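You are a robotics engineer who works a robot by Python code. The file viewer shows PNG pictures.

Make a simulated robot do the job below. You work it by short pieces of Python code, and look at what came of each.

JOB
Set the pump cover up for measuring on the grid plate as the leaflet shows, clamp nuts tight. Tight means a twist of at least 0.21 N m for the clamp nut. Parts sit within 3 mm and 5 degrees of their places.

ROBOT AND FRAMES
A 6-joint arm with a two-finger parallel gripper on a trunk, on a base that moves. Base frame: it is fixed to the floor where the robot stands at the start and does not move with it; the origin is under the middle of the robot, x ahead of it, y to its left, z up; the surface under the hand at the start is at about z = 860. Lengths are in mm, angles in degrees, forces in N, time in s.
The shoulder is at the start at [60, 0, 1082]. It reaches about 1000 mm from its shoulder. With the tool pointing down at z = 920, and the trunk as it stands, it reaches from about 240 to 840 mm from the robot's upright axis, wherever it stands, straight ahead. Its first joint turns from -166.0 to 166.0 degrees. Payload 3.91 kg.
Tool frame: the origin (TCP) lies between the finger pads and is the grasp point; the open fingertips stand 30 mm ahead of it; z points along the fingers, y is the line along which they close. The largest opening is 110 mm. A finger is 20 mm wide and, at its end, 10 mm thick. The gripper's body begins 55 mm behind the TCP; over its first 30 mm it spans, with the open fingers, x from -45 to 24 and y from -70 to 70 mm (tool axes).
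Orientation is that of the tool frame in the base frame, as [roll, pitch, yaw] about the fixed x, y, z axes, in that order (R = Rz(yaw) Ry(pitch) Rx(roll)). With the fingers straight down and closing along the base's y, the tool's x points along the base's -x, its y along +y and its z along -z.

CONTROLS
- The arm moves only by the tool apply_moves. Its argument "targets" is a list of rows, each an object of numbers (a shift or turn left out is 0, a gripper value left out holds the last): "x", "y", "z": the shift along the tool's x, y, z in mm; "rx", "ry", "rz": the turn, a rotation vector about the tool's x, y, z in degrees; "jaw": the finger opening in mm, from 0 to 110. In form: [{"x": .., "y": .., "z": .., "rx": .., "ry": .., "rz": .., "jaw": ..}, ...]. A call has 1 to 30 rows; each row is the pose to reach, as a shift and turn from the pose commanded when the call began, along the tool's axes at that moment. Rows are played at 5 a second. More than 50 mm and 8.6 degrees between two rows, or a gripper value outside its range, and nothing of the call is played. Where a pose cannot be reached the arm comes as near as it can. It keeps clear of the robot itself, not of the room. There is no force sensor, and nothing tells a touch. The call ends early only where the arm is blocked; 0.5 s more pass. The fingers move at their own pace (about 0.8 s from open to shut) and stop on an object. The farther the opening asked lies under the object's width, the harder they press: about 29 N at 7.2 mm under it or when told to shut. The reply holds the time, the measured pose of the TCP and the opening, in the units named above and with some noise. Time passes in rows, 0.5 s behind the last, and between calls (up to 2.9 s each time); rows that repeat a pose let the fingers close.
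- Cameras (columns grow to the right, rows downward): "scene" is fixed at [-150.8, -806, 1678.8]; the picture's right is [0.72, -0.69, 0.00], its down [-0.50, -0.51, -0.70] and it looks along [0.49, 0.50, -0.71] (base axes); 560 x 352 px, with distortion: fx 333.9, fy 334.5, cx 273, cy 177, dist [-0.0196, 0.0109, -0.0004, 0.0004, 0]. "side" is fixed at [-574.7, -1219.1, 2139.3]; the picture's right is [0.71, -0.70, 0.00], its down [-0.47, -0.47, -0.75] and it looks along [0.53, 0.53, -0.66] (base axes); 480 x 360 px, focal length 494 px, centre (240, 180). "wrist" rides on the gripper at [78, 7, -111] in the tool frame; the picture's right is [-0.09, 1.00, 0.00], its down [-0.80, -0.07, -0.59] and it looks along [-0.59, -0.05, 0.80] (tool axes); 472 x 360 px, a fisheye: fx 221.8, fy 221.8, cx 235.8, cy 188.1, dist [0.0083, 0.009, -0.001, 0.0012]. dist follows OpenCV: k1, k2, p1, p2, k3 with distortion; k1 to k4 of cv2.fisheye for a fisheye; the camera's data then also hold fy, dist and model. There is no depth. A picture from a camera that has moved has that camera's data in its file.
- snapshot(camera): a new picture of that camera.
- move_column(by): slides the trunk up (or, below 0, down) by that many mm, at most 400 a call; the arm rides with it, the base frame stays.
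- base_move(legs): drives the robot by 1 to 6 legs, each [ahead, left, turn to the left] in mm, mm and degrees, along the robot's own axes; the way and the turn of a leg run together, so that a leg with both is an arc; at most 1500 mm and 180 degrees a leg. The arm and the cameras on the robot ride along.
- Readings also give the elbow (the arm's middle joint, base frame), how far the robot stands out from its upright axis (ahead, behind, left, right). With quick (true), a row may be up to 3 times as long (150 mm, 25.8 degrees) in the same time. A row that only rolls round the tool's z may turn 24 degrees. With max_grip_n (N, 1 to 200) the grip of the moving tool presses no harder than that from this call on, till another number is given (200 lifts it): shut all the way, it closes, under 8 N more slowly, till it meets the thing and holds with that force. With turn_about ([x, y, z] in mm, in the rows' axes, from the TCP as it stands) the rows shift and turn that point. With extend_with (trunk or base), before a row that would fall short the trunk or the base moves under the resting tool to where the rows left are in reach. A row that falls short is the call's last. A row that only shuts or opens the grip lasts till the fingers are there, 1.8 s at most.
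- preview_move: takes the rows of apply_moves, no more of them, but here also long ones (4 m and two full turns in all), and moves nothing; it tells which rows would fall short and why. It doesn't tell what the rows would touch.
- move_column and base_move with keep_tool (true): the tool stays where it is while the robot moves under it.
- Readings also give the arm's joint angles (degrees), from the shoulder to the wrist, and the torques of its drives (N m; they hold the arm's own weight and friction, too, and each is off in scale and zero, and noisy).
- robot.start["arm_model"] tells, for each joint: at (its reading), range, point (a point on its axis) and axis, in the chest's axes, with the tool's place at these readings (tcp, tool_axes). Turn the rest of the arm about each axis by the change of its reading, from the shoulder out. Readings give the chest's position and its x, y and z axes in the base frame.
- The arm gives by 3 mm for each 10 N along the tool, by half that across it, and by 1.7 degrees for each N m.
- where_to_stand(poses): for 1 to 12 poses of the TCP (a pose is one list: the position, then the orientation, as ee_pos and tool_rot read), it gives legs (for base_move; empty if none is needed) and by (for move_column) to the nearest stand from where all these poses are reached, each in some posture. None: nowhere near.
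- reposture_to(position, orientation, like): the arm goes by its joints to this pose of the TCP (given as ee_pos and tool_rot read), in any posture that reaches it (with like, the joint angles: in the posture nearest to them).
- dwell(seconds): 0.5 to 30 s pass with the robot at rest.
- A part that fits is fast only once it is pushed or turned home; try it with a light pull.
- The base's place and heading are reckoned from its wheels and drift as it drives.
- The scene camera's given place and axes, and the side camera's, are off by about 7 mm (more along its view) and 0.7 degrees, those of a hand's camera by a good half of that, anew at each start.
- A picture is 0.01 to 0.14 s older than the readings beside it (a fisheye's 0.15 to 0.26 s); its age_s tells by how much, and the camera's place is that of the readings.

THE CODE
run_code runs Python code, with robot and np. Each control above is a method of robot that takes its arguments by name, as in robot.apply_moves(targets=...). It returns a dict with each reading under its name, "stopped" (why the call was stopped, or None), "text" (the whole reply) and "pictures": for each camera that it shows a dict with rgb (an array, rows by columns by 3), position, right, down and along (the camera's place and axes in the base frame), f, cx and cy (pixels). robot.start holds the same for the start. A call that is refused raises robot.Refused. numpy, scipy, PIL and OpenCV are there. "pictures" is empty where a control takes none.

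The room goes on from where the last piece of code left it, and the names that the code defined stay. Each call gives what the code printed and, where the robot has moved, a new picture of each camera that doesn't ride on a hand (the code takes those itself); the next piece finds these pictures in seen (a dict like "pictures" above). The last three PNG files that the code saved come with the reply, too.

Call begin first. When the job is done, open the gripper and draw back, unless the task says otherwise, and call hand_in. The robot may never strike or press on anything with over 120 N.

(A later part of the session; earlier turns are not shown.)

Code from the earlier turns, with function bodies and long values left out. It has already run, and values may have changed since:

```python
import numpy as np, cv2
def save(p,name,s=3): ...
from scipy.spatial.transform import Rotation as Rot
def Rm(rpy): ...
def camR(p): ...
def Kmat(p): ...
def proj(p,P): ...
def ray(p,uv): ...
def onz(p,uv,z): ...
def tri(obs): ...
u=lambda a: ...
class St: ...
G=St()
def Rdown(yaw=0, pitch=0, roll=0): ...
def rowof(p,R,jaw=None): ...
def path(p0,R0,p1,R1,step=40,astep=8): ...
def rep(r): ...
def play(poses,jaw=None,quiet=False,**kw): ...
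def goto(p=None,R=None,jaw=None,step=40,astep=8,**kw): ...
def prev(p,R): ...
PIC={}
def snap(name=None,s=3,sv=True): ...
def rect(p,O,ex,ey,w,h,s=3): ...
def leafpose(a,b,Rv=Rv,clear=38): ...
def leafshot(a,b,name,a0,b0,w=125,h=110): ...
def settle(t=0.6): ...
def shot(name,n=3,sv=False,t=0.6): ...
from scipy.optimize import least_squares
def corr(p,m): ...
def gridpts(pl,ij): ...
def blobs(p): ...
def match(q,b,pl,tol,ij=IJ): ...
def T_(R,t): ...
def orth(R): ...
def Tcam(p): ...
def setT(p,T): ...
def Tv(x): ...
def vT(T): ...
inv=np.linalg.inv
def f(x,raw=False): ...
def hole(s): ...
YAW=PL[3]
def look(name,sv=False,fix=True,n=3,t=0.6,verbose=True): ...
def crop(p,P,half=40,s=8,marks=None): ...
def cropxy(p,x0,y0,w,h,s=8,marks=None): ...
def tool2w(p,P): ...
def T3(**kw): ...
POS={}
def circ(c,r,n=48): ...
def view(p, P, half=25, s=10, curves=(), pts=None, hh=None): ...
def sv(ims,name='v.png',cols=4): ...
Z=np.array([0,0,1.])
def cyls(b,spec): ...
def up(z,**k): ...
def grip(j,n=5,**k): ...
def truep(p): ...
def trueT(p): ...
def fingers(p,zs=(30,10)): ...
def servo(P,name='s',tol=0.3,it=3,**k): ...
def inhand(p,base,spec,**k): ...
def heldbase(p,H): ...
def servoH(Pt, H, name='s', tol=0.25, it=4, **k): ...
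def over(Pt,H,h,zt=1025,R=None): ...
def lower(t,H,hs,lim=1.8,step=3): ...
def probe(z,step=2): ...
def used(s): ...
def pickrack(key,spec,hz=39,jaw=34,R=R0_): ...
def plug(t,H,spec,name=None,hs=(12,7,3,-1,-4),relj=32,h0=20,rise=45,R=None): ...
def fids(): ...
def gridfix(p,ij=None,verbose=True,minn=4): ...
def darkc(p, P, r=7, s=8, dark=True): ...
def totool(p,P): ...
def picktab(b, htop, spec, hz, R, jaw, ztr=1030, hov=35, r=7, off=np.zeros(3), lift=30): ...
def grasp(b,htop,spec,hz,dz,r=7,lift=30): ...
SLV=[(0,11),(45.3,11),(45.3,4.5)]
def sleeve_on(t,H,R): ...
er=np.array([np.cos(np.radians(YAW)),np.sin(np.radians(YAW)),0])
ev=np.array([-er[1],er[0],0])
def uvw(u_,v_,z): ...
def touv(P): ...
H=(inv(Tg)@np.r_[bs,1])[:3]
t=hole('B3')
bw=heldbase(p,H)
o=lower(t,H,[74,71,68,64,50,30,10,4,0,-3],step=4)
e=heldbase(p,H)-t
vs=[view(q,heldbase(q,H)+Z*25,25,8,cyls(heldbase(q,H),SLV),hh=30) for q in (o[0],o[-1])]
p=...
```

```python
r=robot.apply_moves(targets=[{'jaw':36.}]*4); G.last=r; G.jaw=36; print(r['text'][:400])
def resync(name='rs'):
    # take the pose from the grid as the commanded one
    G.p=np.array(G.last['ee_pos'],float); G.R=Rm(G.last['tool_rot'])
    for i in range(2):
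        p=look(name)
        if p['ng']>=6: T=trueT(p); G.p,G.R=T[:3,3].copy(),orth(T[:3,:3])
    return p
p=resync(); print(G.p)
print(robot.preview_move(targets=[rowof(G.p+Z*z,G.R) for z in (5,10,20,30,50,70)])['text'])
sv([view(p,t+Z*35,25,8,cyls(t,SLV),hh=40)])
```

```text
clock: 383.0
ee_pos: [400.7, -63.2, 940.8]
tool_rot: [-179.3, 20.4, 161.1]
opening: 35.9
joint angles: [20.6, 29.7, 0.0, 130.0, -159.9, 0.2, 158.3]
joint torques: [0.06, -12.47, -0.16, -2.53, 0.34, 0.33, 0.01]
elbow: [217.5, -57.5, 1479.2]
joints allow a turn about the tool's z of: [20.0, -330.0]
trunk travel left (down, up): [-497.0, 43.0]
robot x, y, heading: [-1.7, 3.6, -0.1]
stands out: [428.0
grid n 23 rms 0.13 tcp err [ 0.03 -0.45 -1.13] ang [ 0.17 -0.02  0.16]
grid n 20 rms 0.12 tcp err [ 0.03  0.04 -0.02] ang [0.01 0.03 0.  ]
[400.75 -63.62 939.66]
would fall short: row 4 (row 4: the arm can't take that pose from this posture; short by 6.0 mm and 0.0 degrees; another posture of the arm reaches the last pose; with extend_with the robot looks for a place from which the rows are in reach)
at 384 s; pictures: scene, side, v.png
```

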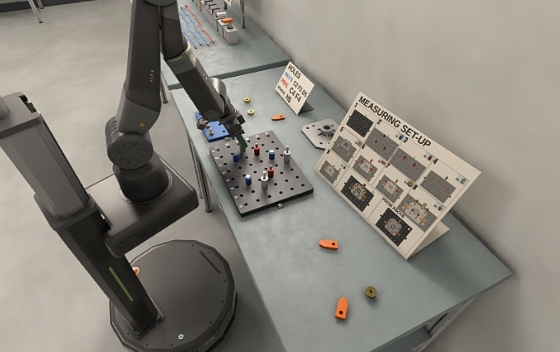

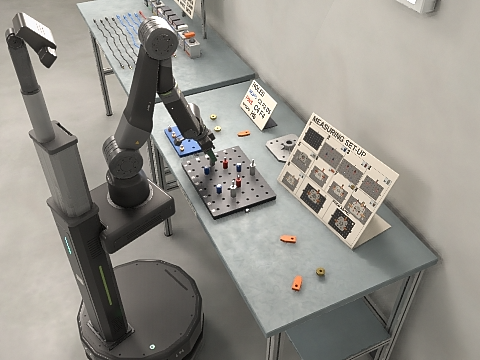

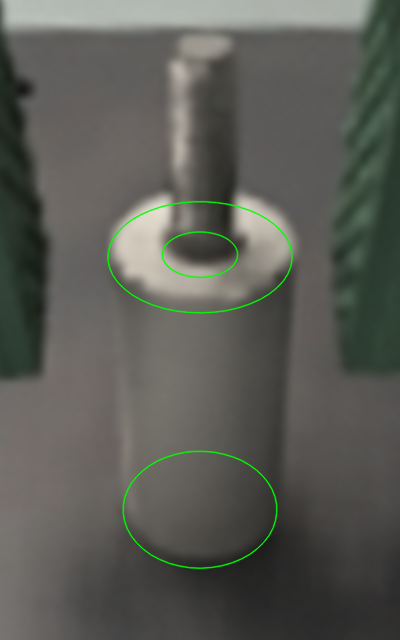

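```python
for rx in (-6,-3,3,6):
    ps=path(G.p,G.R,G.p+Z*80,G.R@Rot.from_euler('x',rx,degrees=True).as_matrix(),8,8)
    print(rx,robot.preview_move(targets=[rowof(a,b) for a,b in ps])['text'][:200])
ps=path(G.p,G.R,G.p+Z*80,G.R,3,8); print(robot.preview_move(targets=[rowof(a,b) for a,b in ps])['text'][:200])
```

```text
-6 every row is in reach
-3 would fall short: row 4 (row 4: the arm can't take that pose from this posture; short by 5.0 mm and 0.0 degrees; another posture of the arm reaches the last pose; with extend_with the robot looks for 
3 every row is in reach
6 every row is in reach
every row is in reach
at 384 s; pictures: scene, side
```

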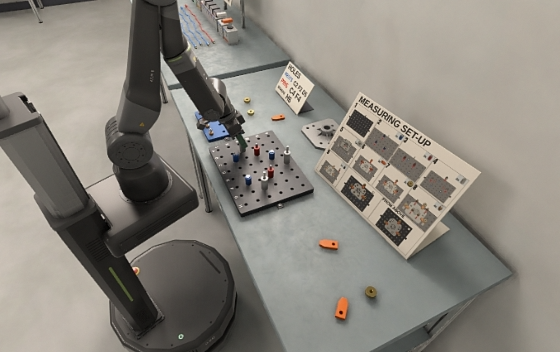

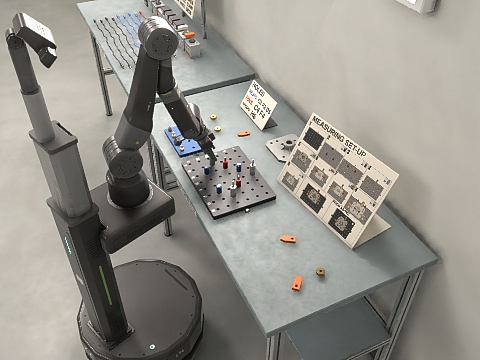

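```python
def play(poses,jaw=None,quiet=False,**kw):
    r=None
    for i in range(0,len(poses),30):
        ch=poses[i:i+30]
        r=robot.apply_moves(targets=[rowof(p,R,jaw) for p,R in ch],**kw)
        G.last=r
        if jaw is not None: G.jaw=jaw
        G.p,G.R=ch[-1][0].copy(),ch[-1][1].copy()
        if r['stopped'] or 'short' in r['text']:
            print('STOPPED',r['text']); raise RuntimeError('stopped')
    if not quiet: rep(r)
    return r
r=goto(G.p+Z*80,G.R@Rot.from_euler('x',5,degrees=True).as_matrix(),step=6); print(r['text'])
```

```text
t 387.4 pos [ 400.1  -62.6 1020.2] err [-0.65  1.02  0.54] aerr [ 0.06  0.12 -0.09] open 35.9 stop None
clock: 387.4
ee_pos: [400.1, -62.6, 1020.2]
tool_rot: [-174.5, 20.2, 161.1]
opening: 35.9
joint angles: [-6.7, 16.1, 0.0, 127.4, -34.8, 24.3, 57.1]
joint torques: [-0.24, -9.16, -0.15, -5.37, -0.67, -0.05, 0.03]
elbow: [131.1, 7.2, 1507.6]
joints allow a turn about the tool's z of: [110.0, -230.0]
trunk travel left (down, up): [-497.0, 43.0]
robot x, y, heading: [-1.7, 3.6, -0.1]
stands out: [428.0, 280.0, 280.0, 280.0]
chest position: [1.2, 0.2, 1082.3]
chest axes: [[1.0, 0.0, -0.0003], [0.0, 1.0, 0.0], [0.0003, 0.0, 1.0]]
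at 387 s; pictures: scene, side
```

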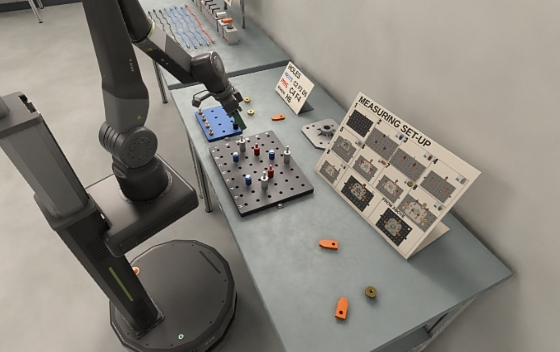

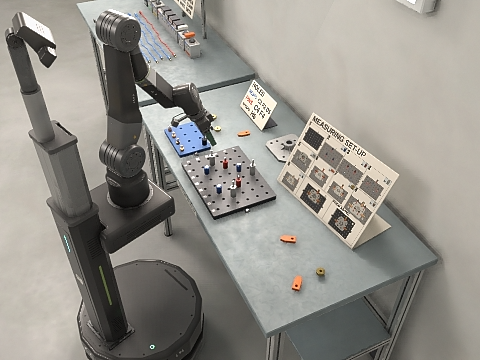

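```python
def reanchor(views,pref='K'):
    Es=[]
    for i,(q,a) in enumerate(views):
        goto(q,Rdown(*a),quiet=True); p=look(pref+str(i))
        if p['ng']>=10: Es.append(vT(inv(T_(G.R,G.p))@trueT(p)).tolist()+[0]); Es[-1]=np.r_[p['terr'],p['aerr']]
    e=np.mean(Es,0); print('mean',e)
    G.p=G.p+e[:3]; G.R=Rot.from_rotvec(np.radians(e[3:])).as_matrix()@G.R
reanchor([([400,-100,1030],(YAW,0)),([450,-170,1020],(YAW,0)),([400,-200,1020],(-70,0)),([400,-130,1020],(40,0)),([440,-170,1030],(YAW,0))])
ims=[]
for n in ['K1','K2']:
    for k in ['B3','E6','G3']:
        ims.append(view(PIC[n],hole(k)+Z*35,25,9,cyls(hole(k),SLV),hh=35))
sv(ims,cols=3); save(PIC['K4'],'w.png')
```

```text
grid n 45 rms 0.15 tcp err [0.1 0.6 0.4] ang [ 0.06  0.09 -0.07]
grid n 34 rms 0.12 tcp err [0.53 0.13 0.12] ang [ 0.09  0.14 -0.06]
grid n 28 rms 0.08 tcp err [-0.52  0.22  0.53] ang [ 0.29 -0.07  0.23]
grid n 33 rms 0.16 tcp err [-0.19  0.14 -0.07] ang [-0.32  0.02 -0.23]
grid n 37 rms 0.10 tcp err [-0.15  1.02  0.85] ang [ 0.26  0.21 -0.07]
mean [-0.05  0.42  0.37  0.07  0.08 -0.04]
at 400 s; pictures: scene, side, v.png, w.png
```

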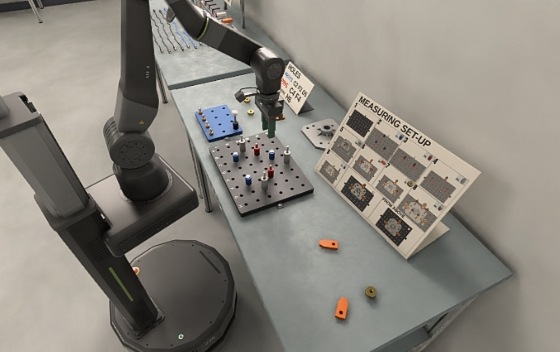

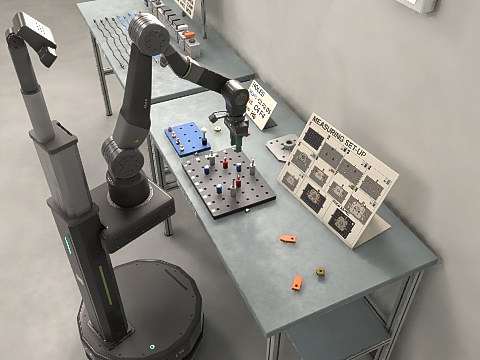

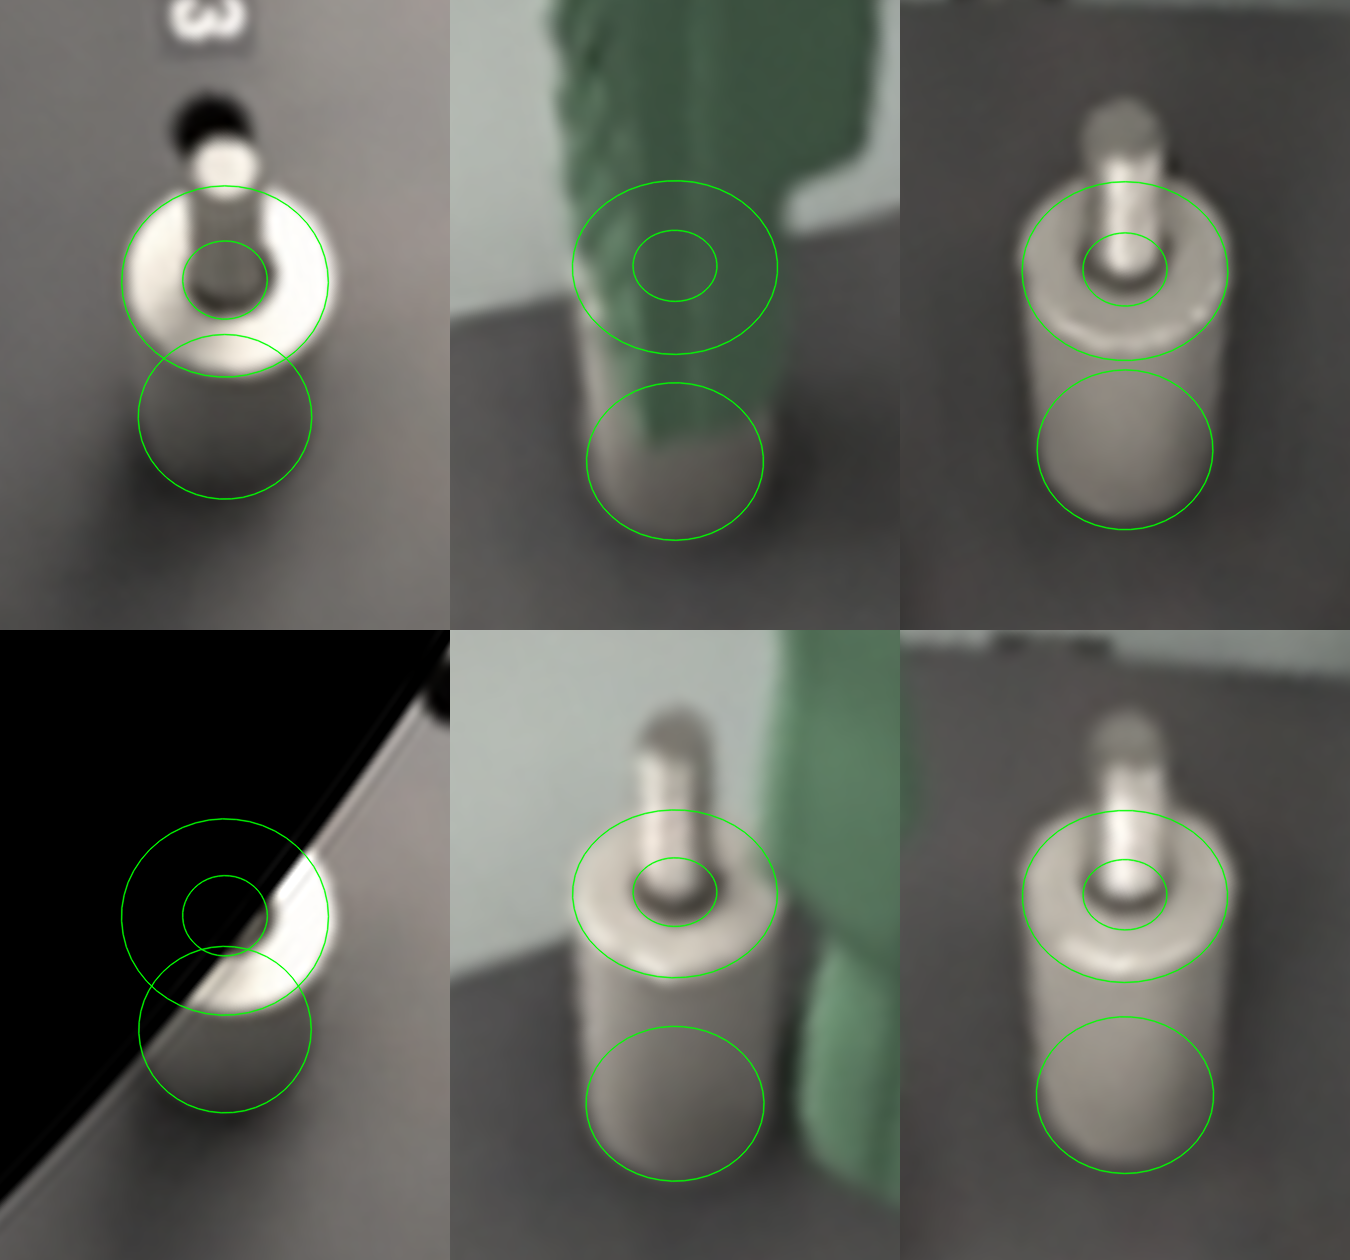

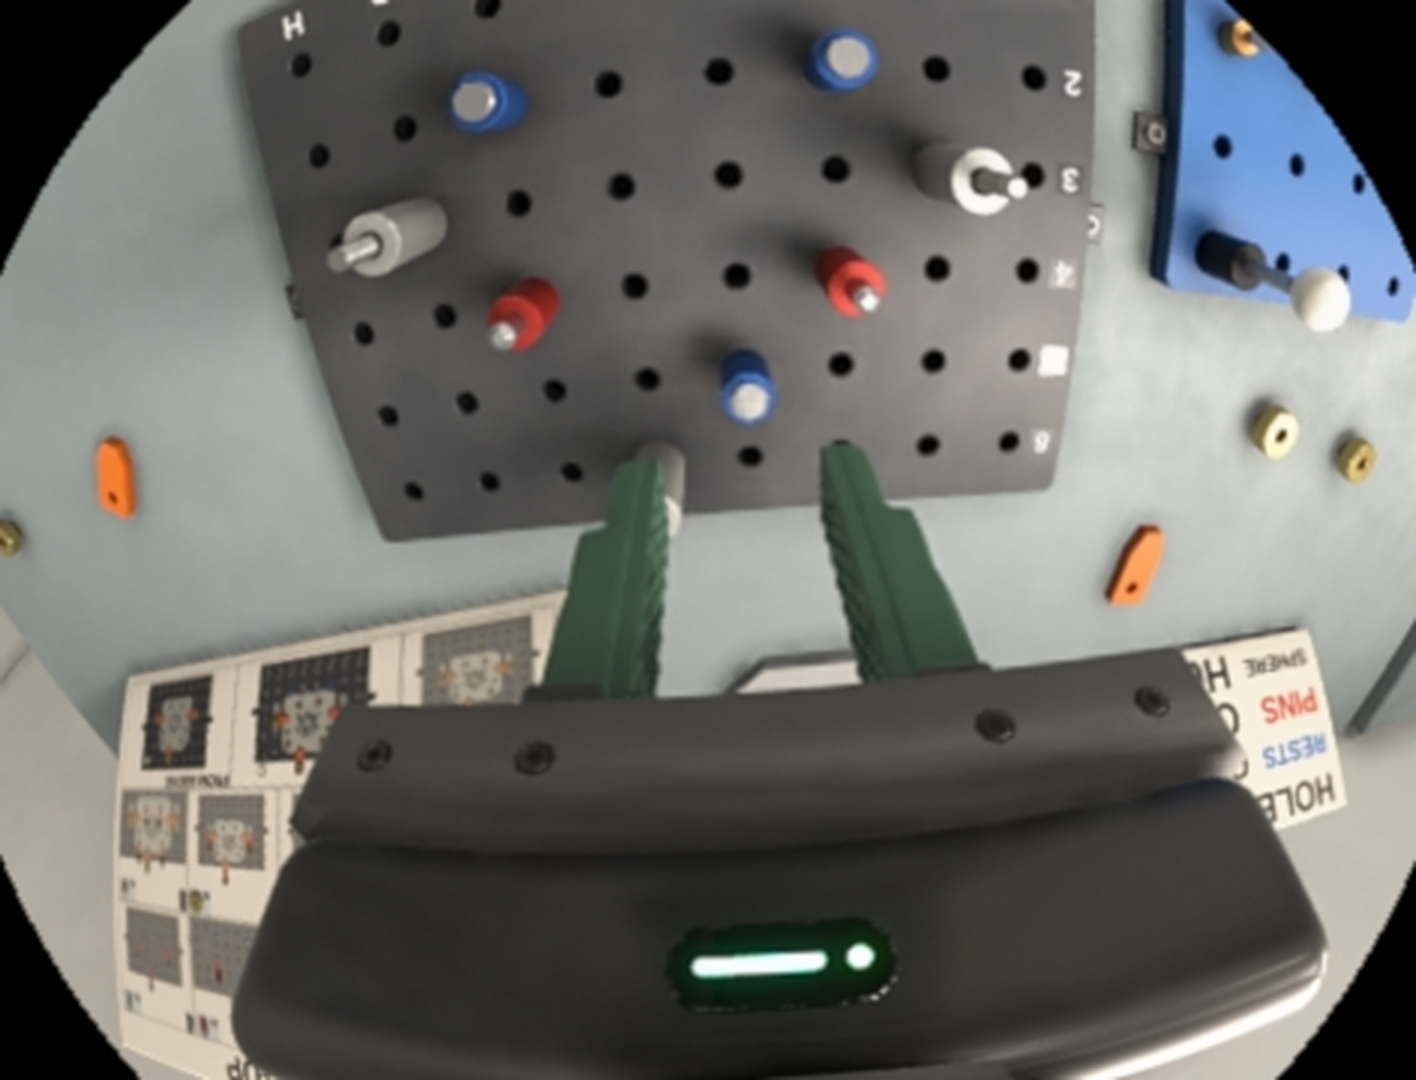

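```python
cb=POS['boss'].copy()
goto([600,-150,1050],Rdown(YAW),jaw=110,quiet=True)
goto([740,-195,1030],Rdown(-18),quiet=True); look('W0',sv=True)
goto([720,-205,1010],Rdown(-78),quiet=True); look('W1',sv=True)
goto([680,-170,1010],Rdown(-40,8),quiet=True); look('W2')
ims=[]
for n in ['W0','W1','W2']:
    ims.append(rect(PIC[n],np.r_[cb[:2],871.4]+100*er+100*ev,-ev,-er,200,200,3))
sv(ims,cols=3)
```

```text
no fix 0
grid n 16 rms 0.13 tcp err [0.04 1.8  0.7 ] ang [-0.04 -0.03  0.3 ]
grid n 5 rms 0.11 tcp err [ 0.4  -0.26  0.48] ang [-0.03 -0.01 -0.12]
at 409 s; pictures: scene, side, W0.png, W1.png, v.png
```

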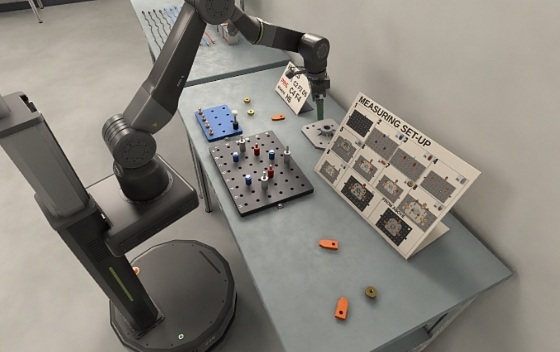

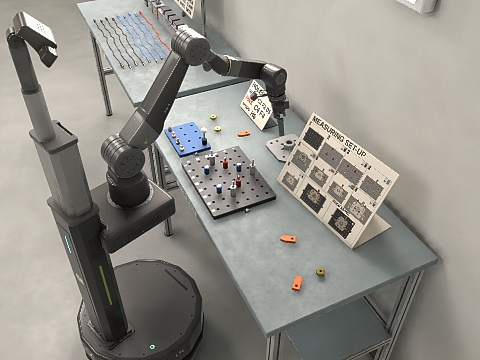

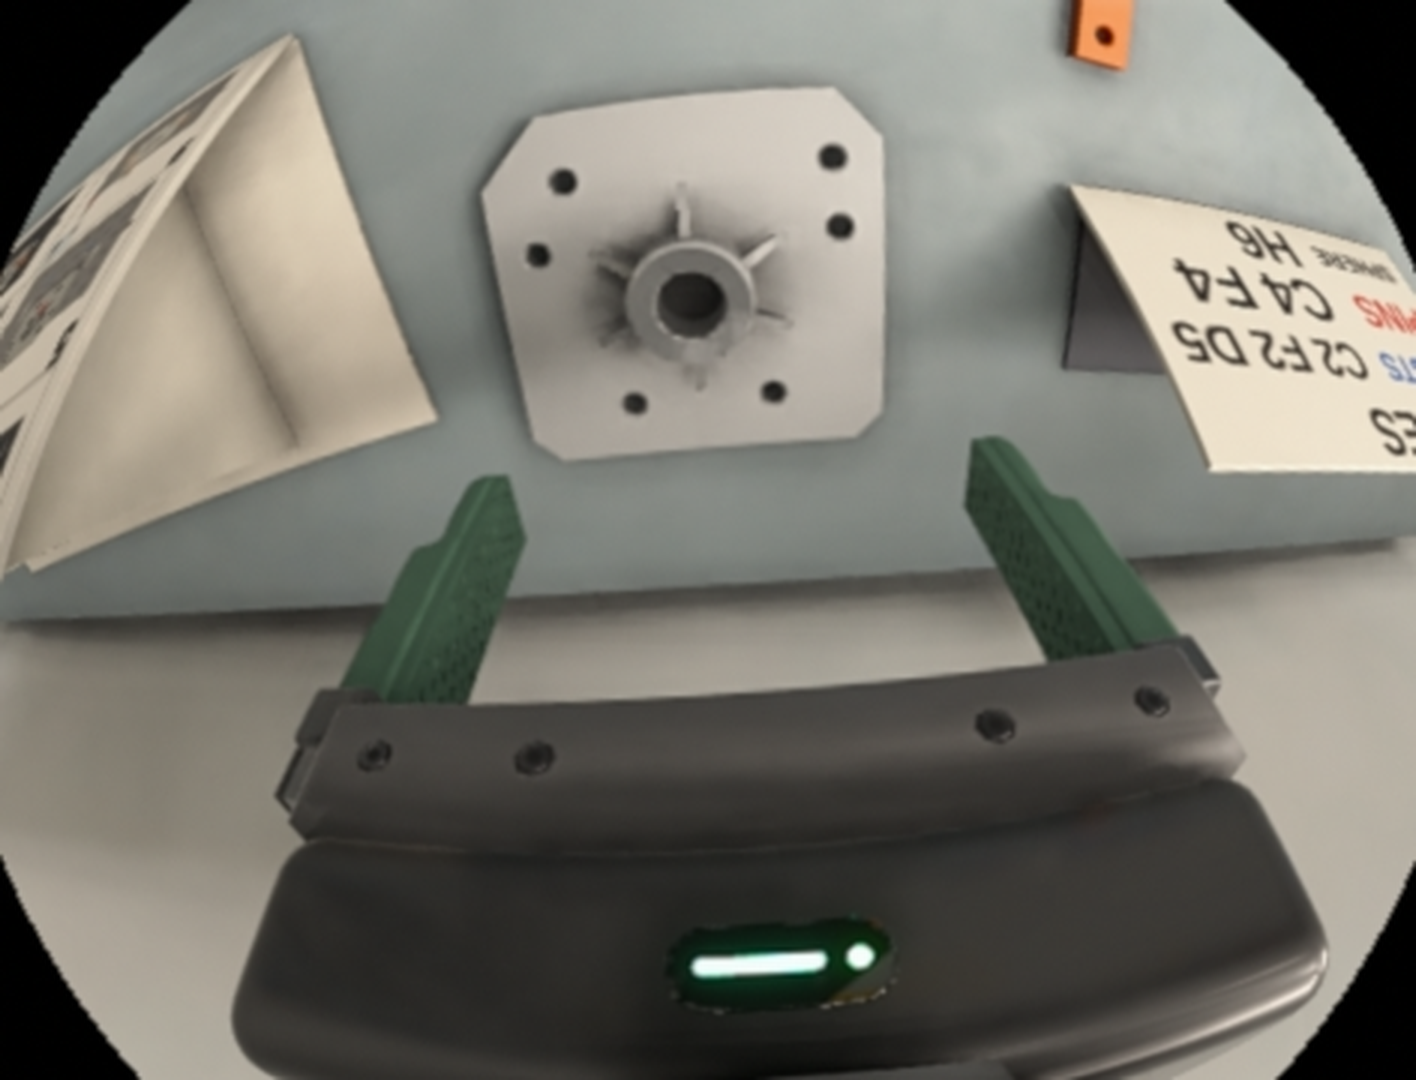

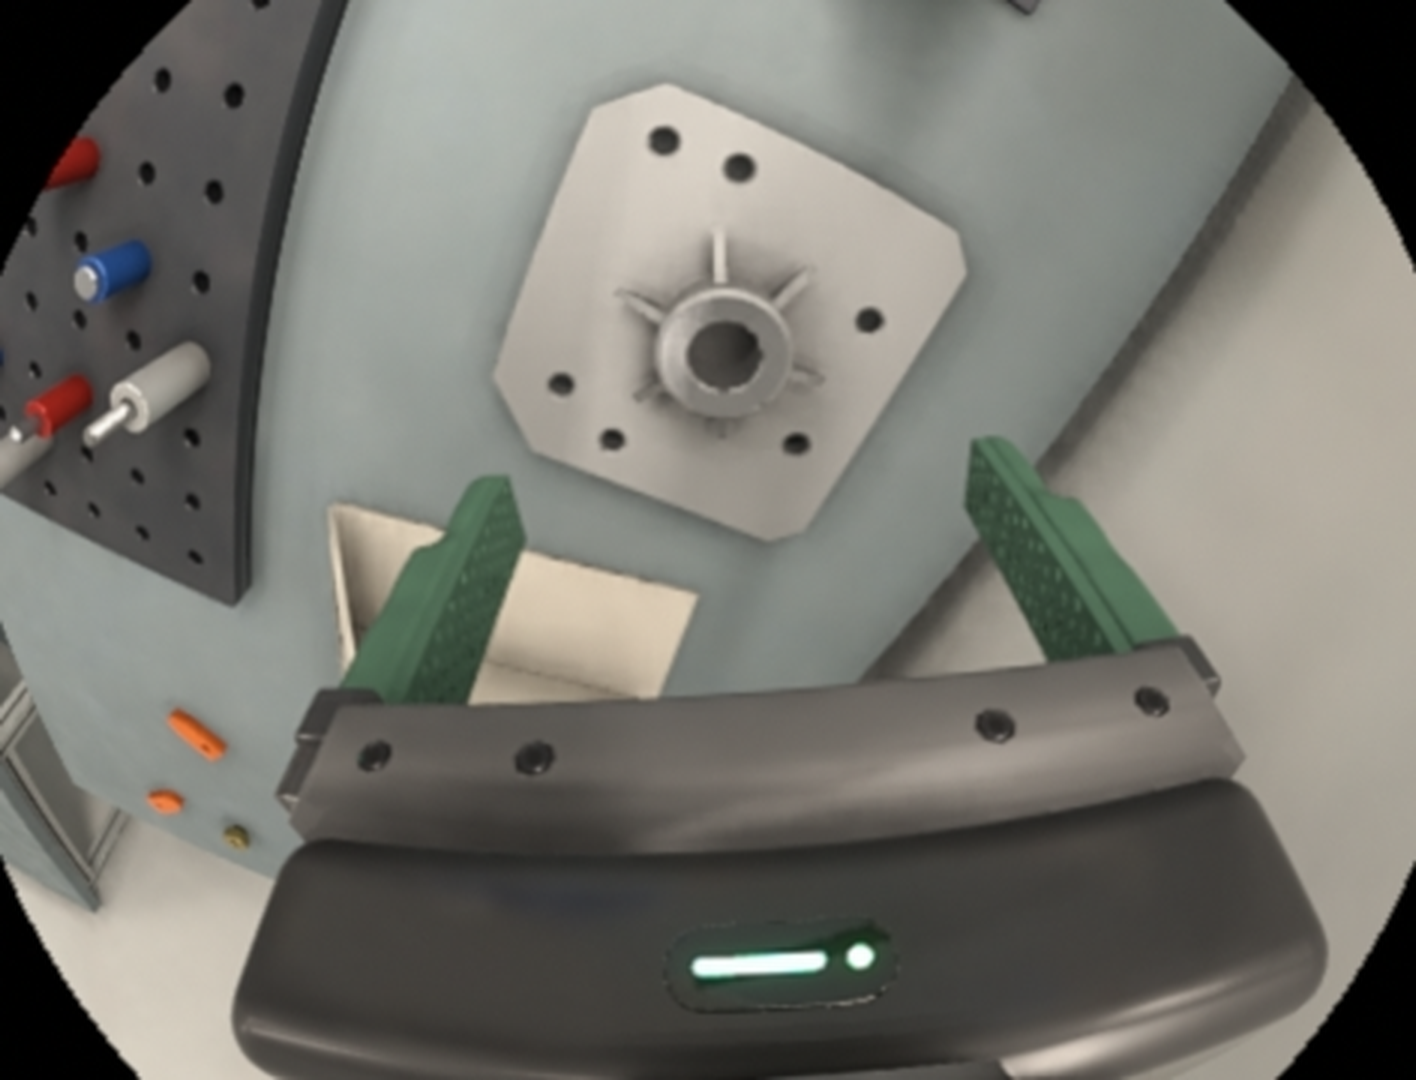

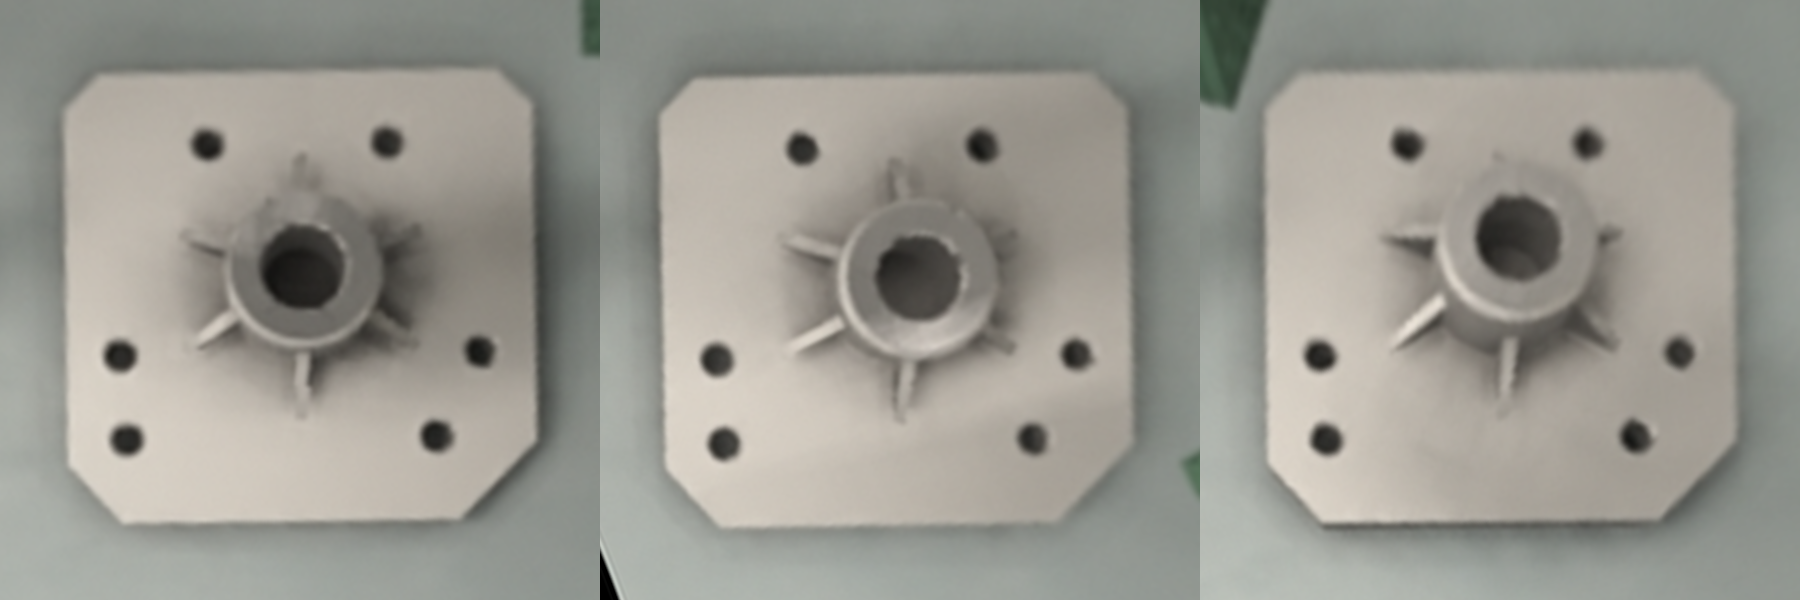

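```python
keys=['cv2','cv4','cv1','cv3','cv5','cv6']
mods=[]
for n in ['W0','W1','W2']:
    p=PIC[n]; P=np.array([darkc(p,np.r_[POS[k][:2],871.4],8) for k in keys])
    o=(P[0]+P[1])/2; bdir=P[0]-P[1]; L=np.linalg.norm(bdir); bdir/=L; adir=np.array([bdir[1],-bdir[0],0])
    m=np.c_[(P-o)@adir,(P-o)@bdir]; mods.append(m); print(n,o,L,np.degrees(np.arctan2(adir[1],adir[0])),m.ravel())
    c=darkc(p,np.r_[cb[:2],898.7],19,s=3); print('  boss',(c-o)@adir,(c-o)@bdir)
CM=np.mean(mods,0); print(CM)
print(T3(W0=(690,303),W1=(723,355)))
for y0 in (-78,42):
    for tg,y in [([714,-200,910],y0),(list((hole('C4')+hole('F4'))/2-22*er+Z*100),y0+179)]:
        ps=path(G.p,G.R,np.array(tg,float),Rdown(0),150,20); p0,R1=ps[-1]
        yy=(y+180)%360-180
        ps+=[(p0,Rdown(a)) for a in np.linspace(0,yy,8)[1:]]
        print(y0,yy,robot.preview_move(targets=[rowof(a,b) for a,b in ps])['text'][:150])
```

```text
W0 [ 697.29 -193.92  871.4 ] 119.70460022532997 161.90318905988278 [ -0.    59.85  -0.   -59.85  28.04  45.18  28.08 -57.94 -69.94  29.93
 -69.89 -29.89]
  boss -21.306475122631795 -0.5304568507400951
W1 [ 696.5  -192.47  871.4 ] 119.7368530926812 162.01196944053677 [  0.    59.87   0.   -59.87  27.95  44.89  28.07 -57.92 -69.87  29.44
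 -69.8  -30.38]
  boss -22.22518201841296 -0.9671993854908667
W2 [ 697.   -193.78  871.4 ] 119.77024742225935 161.64496562054902 [  0.    59.89   0.   -59.89  27.86  44.91  27.92 -57.97 -69.88  29.77
 -69.95 -30.22]
  boss -21.506543032724636 -0.4717023556096874
[[ -0.    59.87]
 [ -0.   -59.87]
 [ 27.95  44.99]
 [ 28.02 -57.94]
 [-69.89  29.71]
 [-69.88 -30.17]]
(array([ 717.82, -200.96,  893.52]), np.float64(0.6))
-78 -78 every row is in reach
-78 101 every row is in reach
42 42 every row is in reach
42 -139 every row is in reach
at 409 s; pictures: scene, side
```

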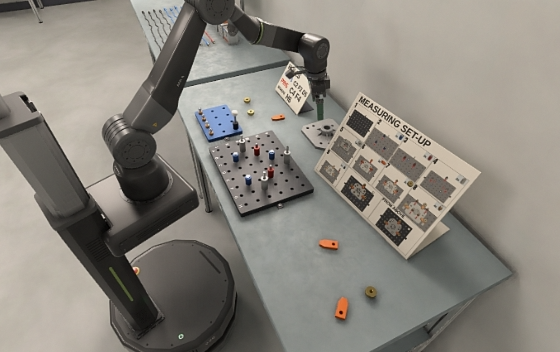

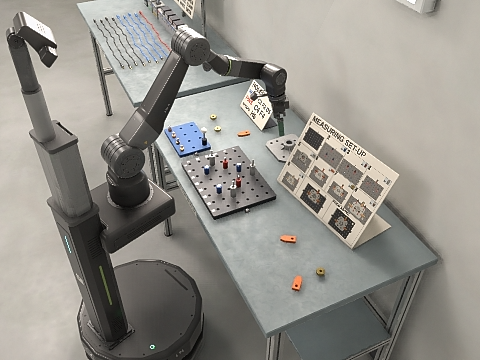

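```python
CM=np.array([[0,60],[0,-60],[28,45],[28,-58],[-70,30],[-70,-30]],float)
def Tplanar(x,y,z,a): return T_(Rot.from_euler('z',a,degrees=True).as_matrix(),[x,y,z])
def apT(T,P): P=np.atleast_2d(P); return P@T[:3,:3].T+T[:3,3]
CH=np.c_[CM,np.zeros(6)]
COUT=np.array([[56,53,0],[30,78,0],[-82,78,0],[-94,66,0],[-94,-66,0],[-82,-78,0],[38,-78,0],[56,-60,0],[56,53,0]],float)
def coverfit(p,T0,use=range(6),free=(0,1,5),verbose=True):
    # T0: guess of cover frame (origin between pin holes on top face)
    use=list(use); U=np.array([proj(p,darkc(p,apT(T0,CH[i])[0],8))[0] for i in use]); free=list(free)
    def mk(x): v=np.zeros(6); v[free]=x; return T0@Tv(v)
    s=least_squares(lambda x:(proj(p,apT(mk(x),CH[use]))-U).ravel(),np.zeros(len(free)),loss='soft_l1',f_scale=.3)
    if verbose: print('cover fit',s.x,'res',s.fun)
    return mk(s.x)
def coverview(p,T,half=95,s=5):
    c=apT(T,[-22,0,0])[0]
    cs=[apT(T,circ(h,5)) for h in CH]+[apT(T,COUT),apT(T,circ([-22,0,27.5],22.5))]
    return view(p,c,half,s,cs)
Tcv=Tplanar(697,-193.6,871.0,161.9)
bc=apT(Tcv,[-22,0,0])[0]; Rc=Rdown(161.9-180-60)
goto([bc[0],bc[1],1000],Rc,jaw=62,quiet=True); goto([bc[0],bc[1],960],step=15,quiet=True); goto([bc[0],bc[1],945],step=8,quiet=True)
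p=look('h',sv=True); Tcv=coverfit(p,Tcv,use=[1,2,3,4,5]); print(vT(Tcv)); print('boss in tool',totool(p,apT(Tcv,[-22,0,0])[0]))
sv([coverview(p,Tcv)])
```

```text
grid n 6 rms 0.06 tcp err [-0.12  1.14  0.27] ang [ 0.16 -0.11  0.02]
cover fit [ 0.24 -0.65  0.07] res [-0.05 -0.1   0.14  0.02  0.04 -0.05  0.03  0.08 -0.15  0.07]
[ 696.98 -192.91  871.      0.      0.    161.97]
boss in tool [-0.61 -0.16 74.27]
at 413 s; pictures: scene, side, h.png, v.png
```

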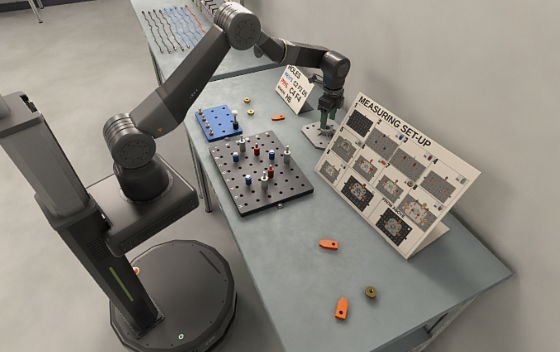

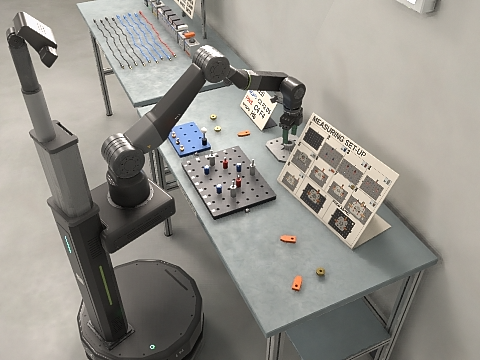

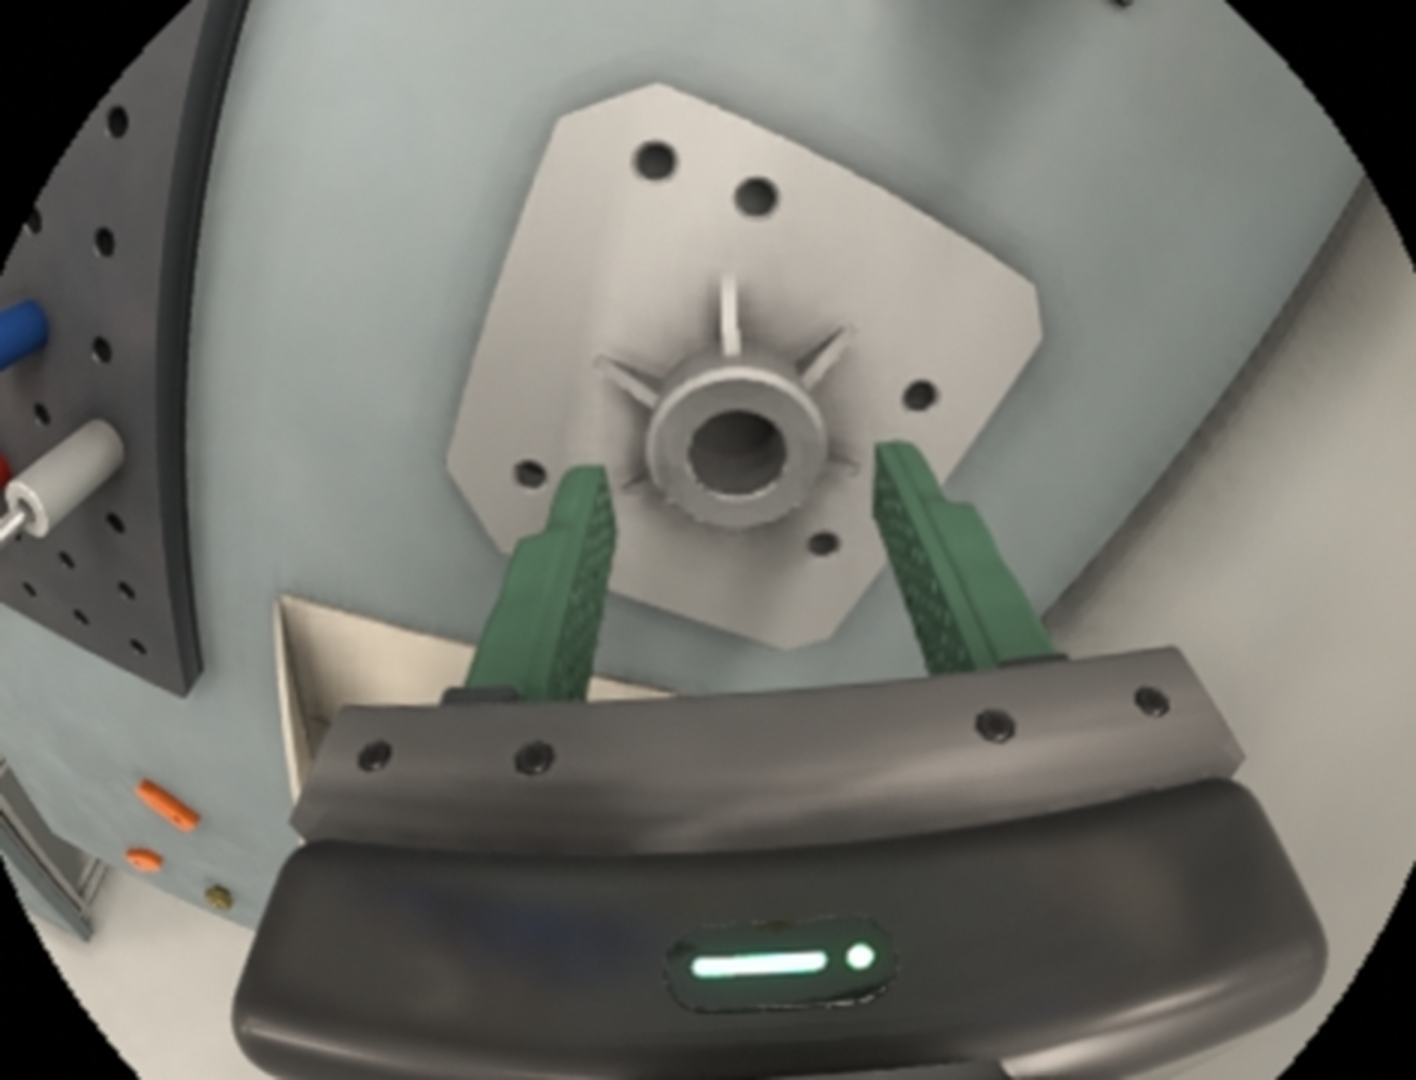

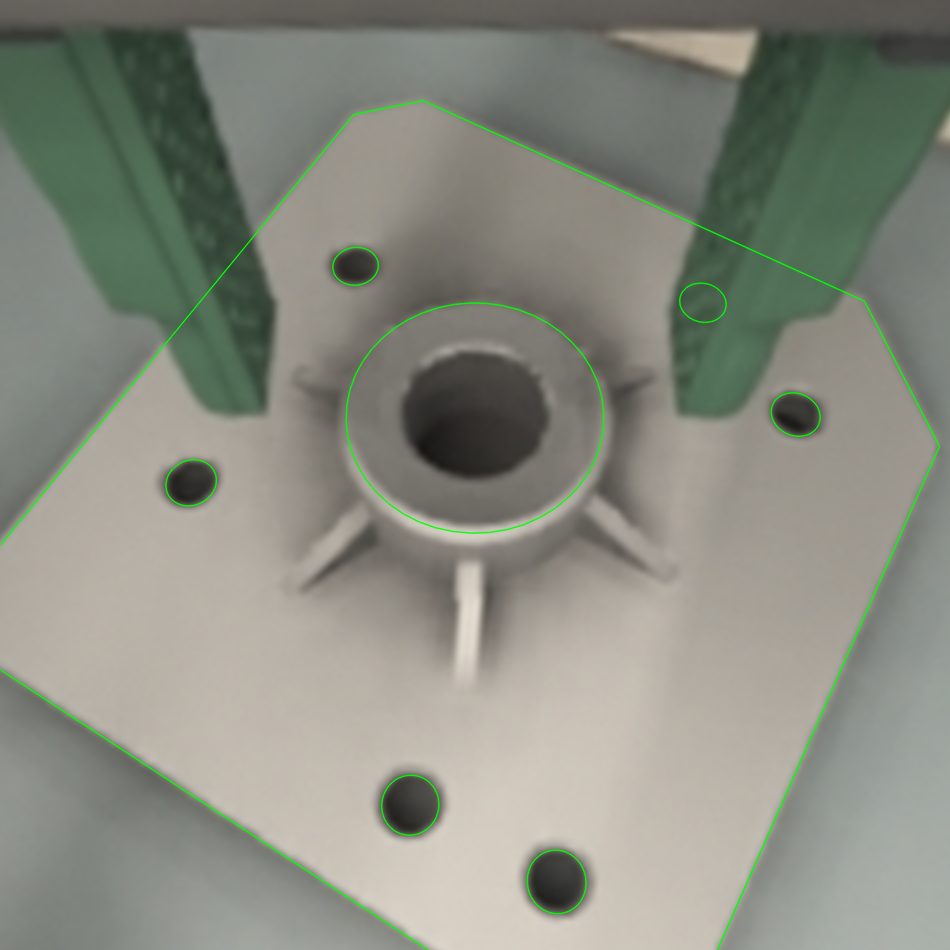

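```python
goto(G.p+G.R@np.array([-0.4,-0.7,0]),quiet=True); up(907,step=6); print(G.last['joint torques'])
p0=look('g0'); 
grip(52); grip(0); p1=look('g1'); print(G.last['joint torques'])
def visible(p,T):
    # holes that show as dark round spots on grey
    out=[]
    for i in range(6):
        ring=proj(p,apT(T,circ(CH[i],8.5,24))); 
        if ring[:,1].max()>222 or ring[:,1].min()<2: continue
        c=p['rgb'][np.round(ring[:,1]).astype(int),np.round(ring[:,0]).astype(int)].astype(float)
        if (c[:,1]-c[:,0]).max()<6 and c.mean(1).min()>0.55*np.median(c.mean(1)): out.append(i)
    return out
use=visible(p1,Tcv); print(use)
T1=coverfit(p1,Tcv,use); Hc=inv(trueT(p1))@T1; print(vT(T1),Hc)
up(G.p[2]+8,step=3); up(G.p[2]+17,step=5); p2=look('g2'); print(G.last['joint torques'])
T2=coverfit(p2,trueT(p2)@Hc,use,free=range(6)); T2=coverfit(p2,trueT(p2)@Hc,use)
sv([coverview(p1,T1,s=4),coverview(p2,T2,s=4)])
```

```text
t 414.7 pos [ 717.  -200.8  907.5] err [-0.31  0.17  0.5 ] aerr [-0.15 -0.24 -0.1 ] open 61.6 stop None
[-0.07, -30.21, -0.29, -7.51, -0.88, -0.08, 0.03]
no fix 2
jaw 52 -> 51.5
jaw 0 -> 47.8
no fix 3
[-0.37, -29.66, -0.3, -8.51, -0.77, -0.24, 0.0]
[1, 2, 3, 4, 5]
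cover fit [ 0.18  0.21 -0.01] res [ 0.03 -0.1  -0.06  0.17 -0.14 -0.35  0.1   0.46  0.09  0.18]
[ 696.74 -193.05  871.      0.      0.    161.96] [[  0.5   -0.87   0.    11.99]
 [ -0.87  -0.5    0.   -18.49]
 [ -0.    -0.    -1.    36.  ]
 [  0.     0.     0.     1.  ]]
t 420.1 pos [ 716.3 -202.1  912.7] err [-1.01 -1.13 -2.3 ] aerr [-0.02  0.1  -0.1 ] open 47.8 stop None
t 421.3 pos [ 716.1 -201.2  932.7] err [-1.21 -0.23  0.7 ] aerr [-0.02  0.1  -0.1 ] open 47.8 stop None
grid n 4 rms 0.32 tcp err [1.66 0.99 1.19] ang [0.5  0.09 0.05]
[0.07, -34.63, -0.19, -10.43, -1.38, 0.01, 0.03]
cover fit [-0.06  0.08 -0.34 -0.05 -0.21 -0.01] res [ 0.09  0.05  0.1   0.01 -0.09 -0.12  0.01  0.05 -0.11  0.  ]
cover fit [ 0.02 -0.01 -0.  ] res [ 0.06 -0.08 -0.05  0.1  -0.2  -0.28  0.1   0.41  0.11  0.2 ]
at 422 s; pictures: scene, side, v.png
```

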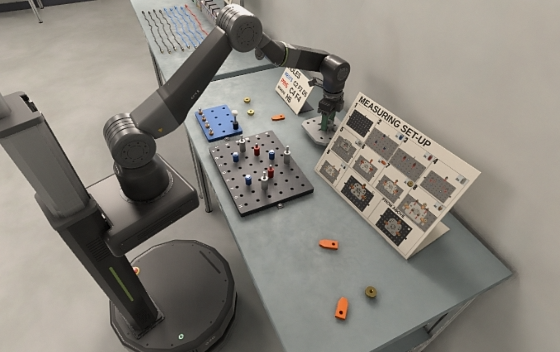

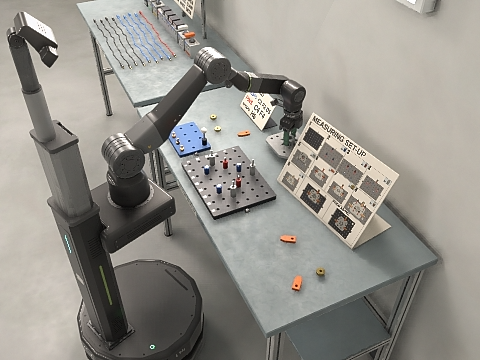

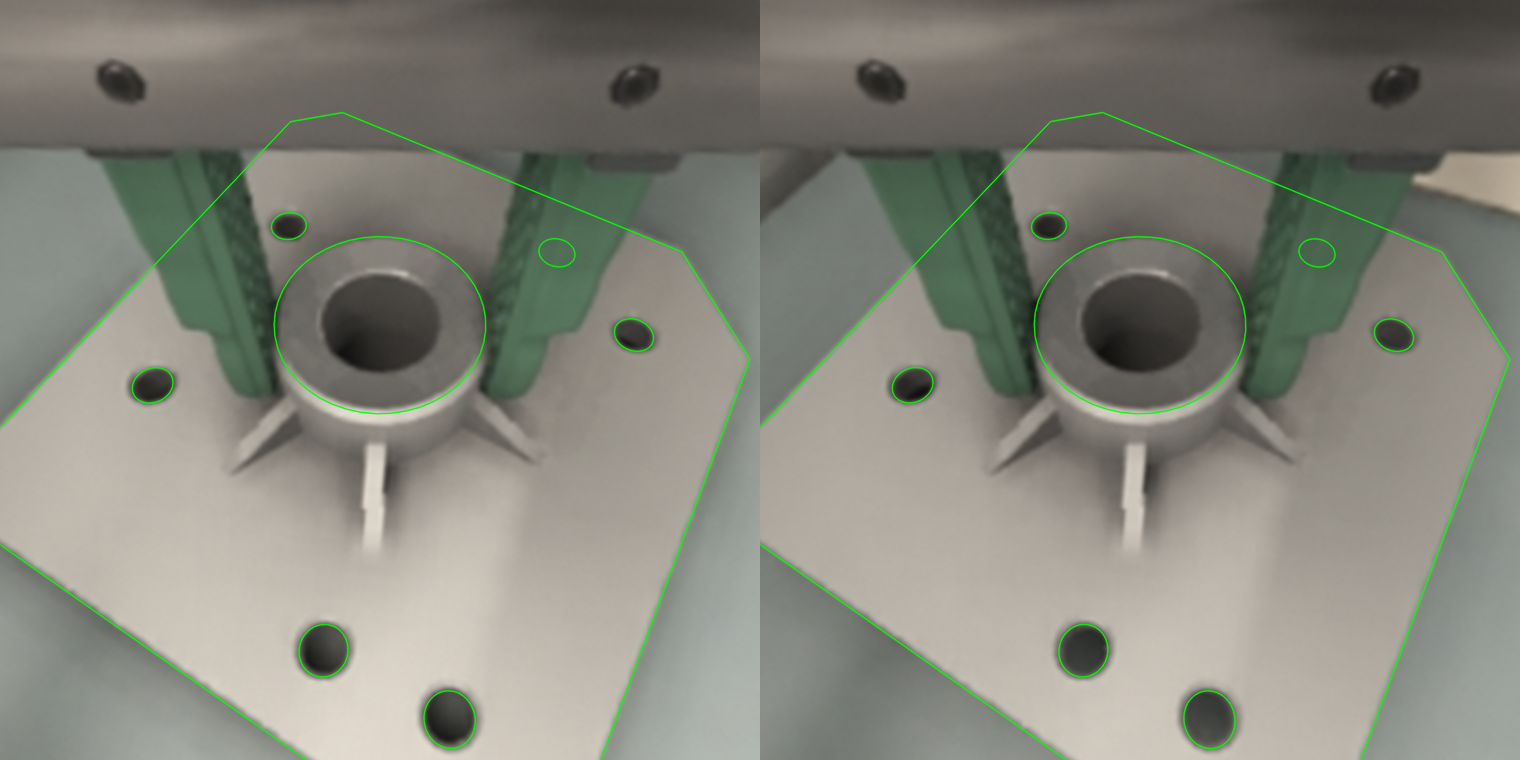

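```python
T2=coverfit(p2,trueT(p2)@Hc,use,free=range(6)); Hc=inv(trueT(p2))@T2
up(1040,step=15,quiet=True); goto([620,-150,1045],step=25,quiet=True)
o=(hole('C4')+hole('F4'))/2; Tgoal=Tplanar(o[0],o[1],879.3+45.3,YAW)
Tt_=Tgoal@inv(Hc); print(vT(Tt_))
goto([Tt_[0,3]+10,Tt_[1,3]+10,1045],step=25,quiet=True)
goto(R=Rdown(10),astep=6,quiet=True); Rf=Rdown(YAW+120); goto(R=Rf,astep=6)
goto(Tt_[:3,3]+Z*60,step=8)
p=look('c0',sv=True); T=coverfit(p,trueT(p)@Hc,visible(p,trueT(p)@Hc),free=range(6)); print(vT(inv(Tgoal)@T)); print(G.last['joint angles'])
```

```text
cover fit [-0.06  0.08 -0.34 -0.05 -0.21 -0.01] res [ 0.09  0.05  0.1   0.01 -0.09 -0.12  0.01  0.05 -0.11  0.  ]
[ 391.38 -165.93  961.02  139.   -114.31   -0.33]
t 434.2 pos [ 400.4 -156.  1045.1] err [-0.98 -0.07  0.1 ] aerr [-0.08 -0.12 -0.18] open 47.8 stop None
t 435.4 pos [ 390.4 -165.7 1020.7] err [-0.98  0.23 -0.32] aerr [ 0.02 -0.1  -0.38] open 47.8 stop None
grid n 7 rms 0.07 tcp err [ 0.74  0.16 -0.5 ] ang [ 0.01 -0.18 -0.22]
cover fit [ 0.09  0.99 -0.03  0.26 -0.18 -0.  ] res [-0.17 -0.01 -0.05  0.03  0.13  0.03 -0.05 -0.07  0.14  0.02]
[ 0.97  1.33 59.61  0.28 -0.56 -0.17]
[16.3, 22.8, 0.0, 107.6, -0.1, 49.4, -117.1]
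at 436 s; pictures: scene, side, c0.png
```

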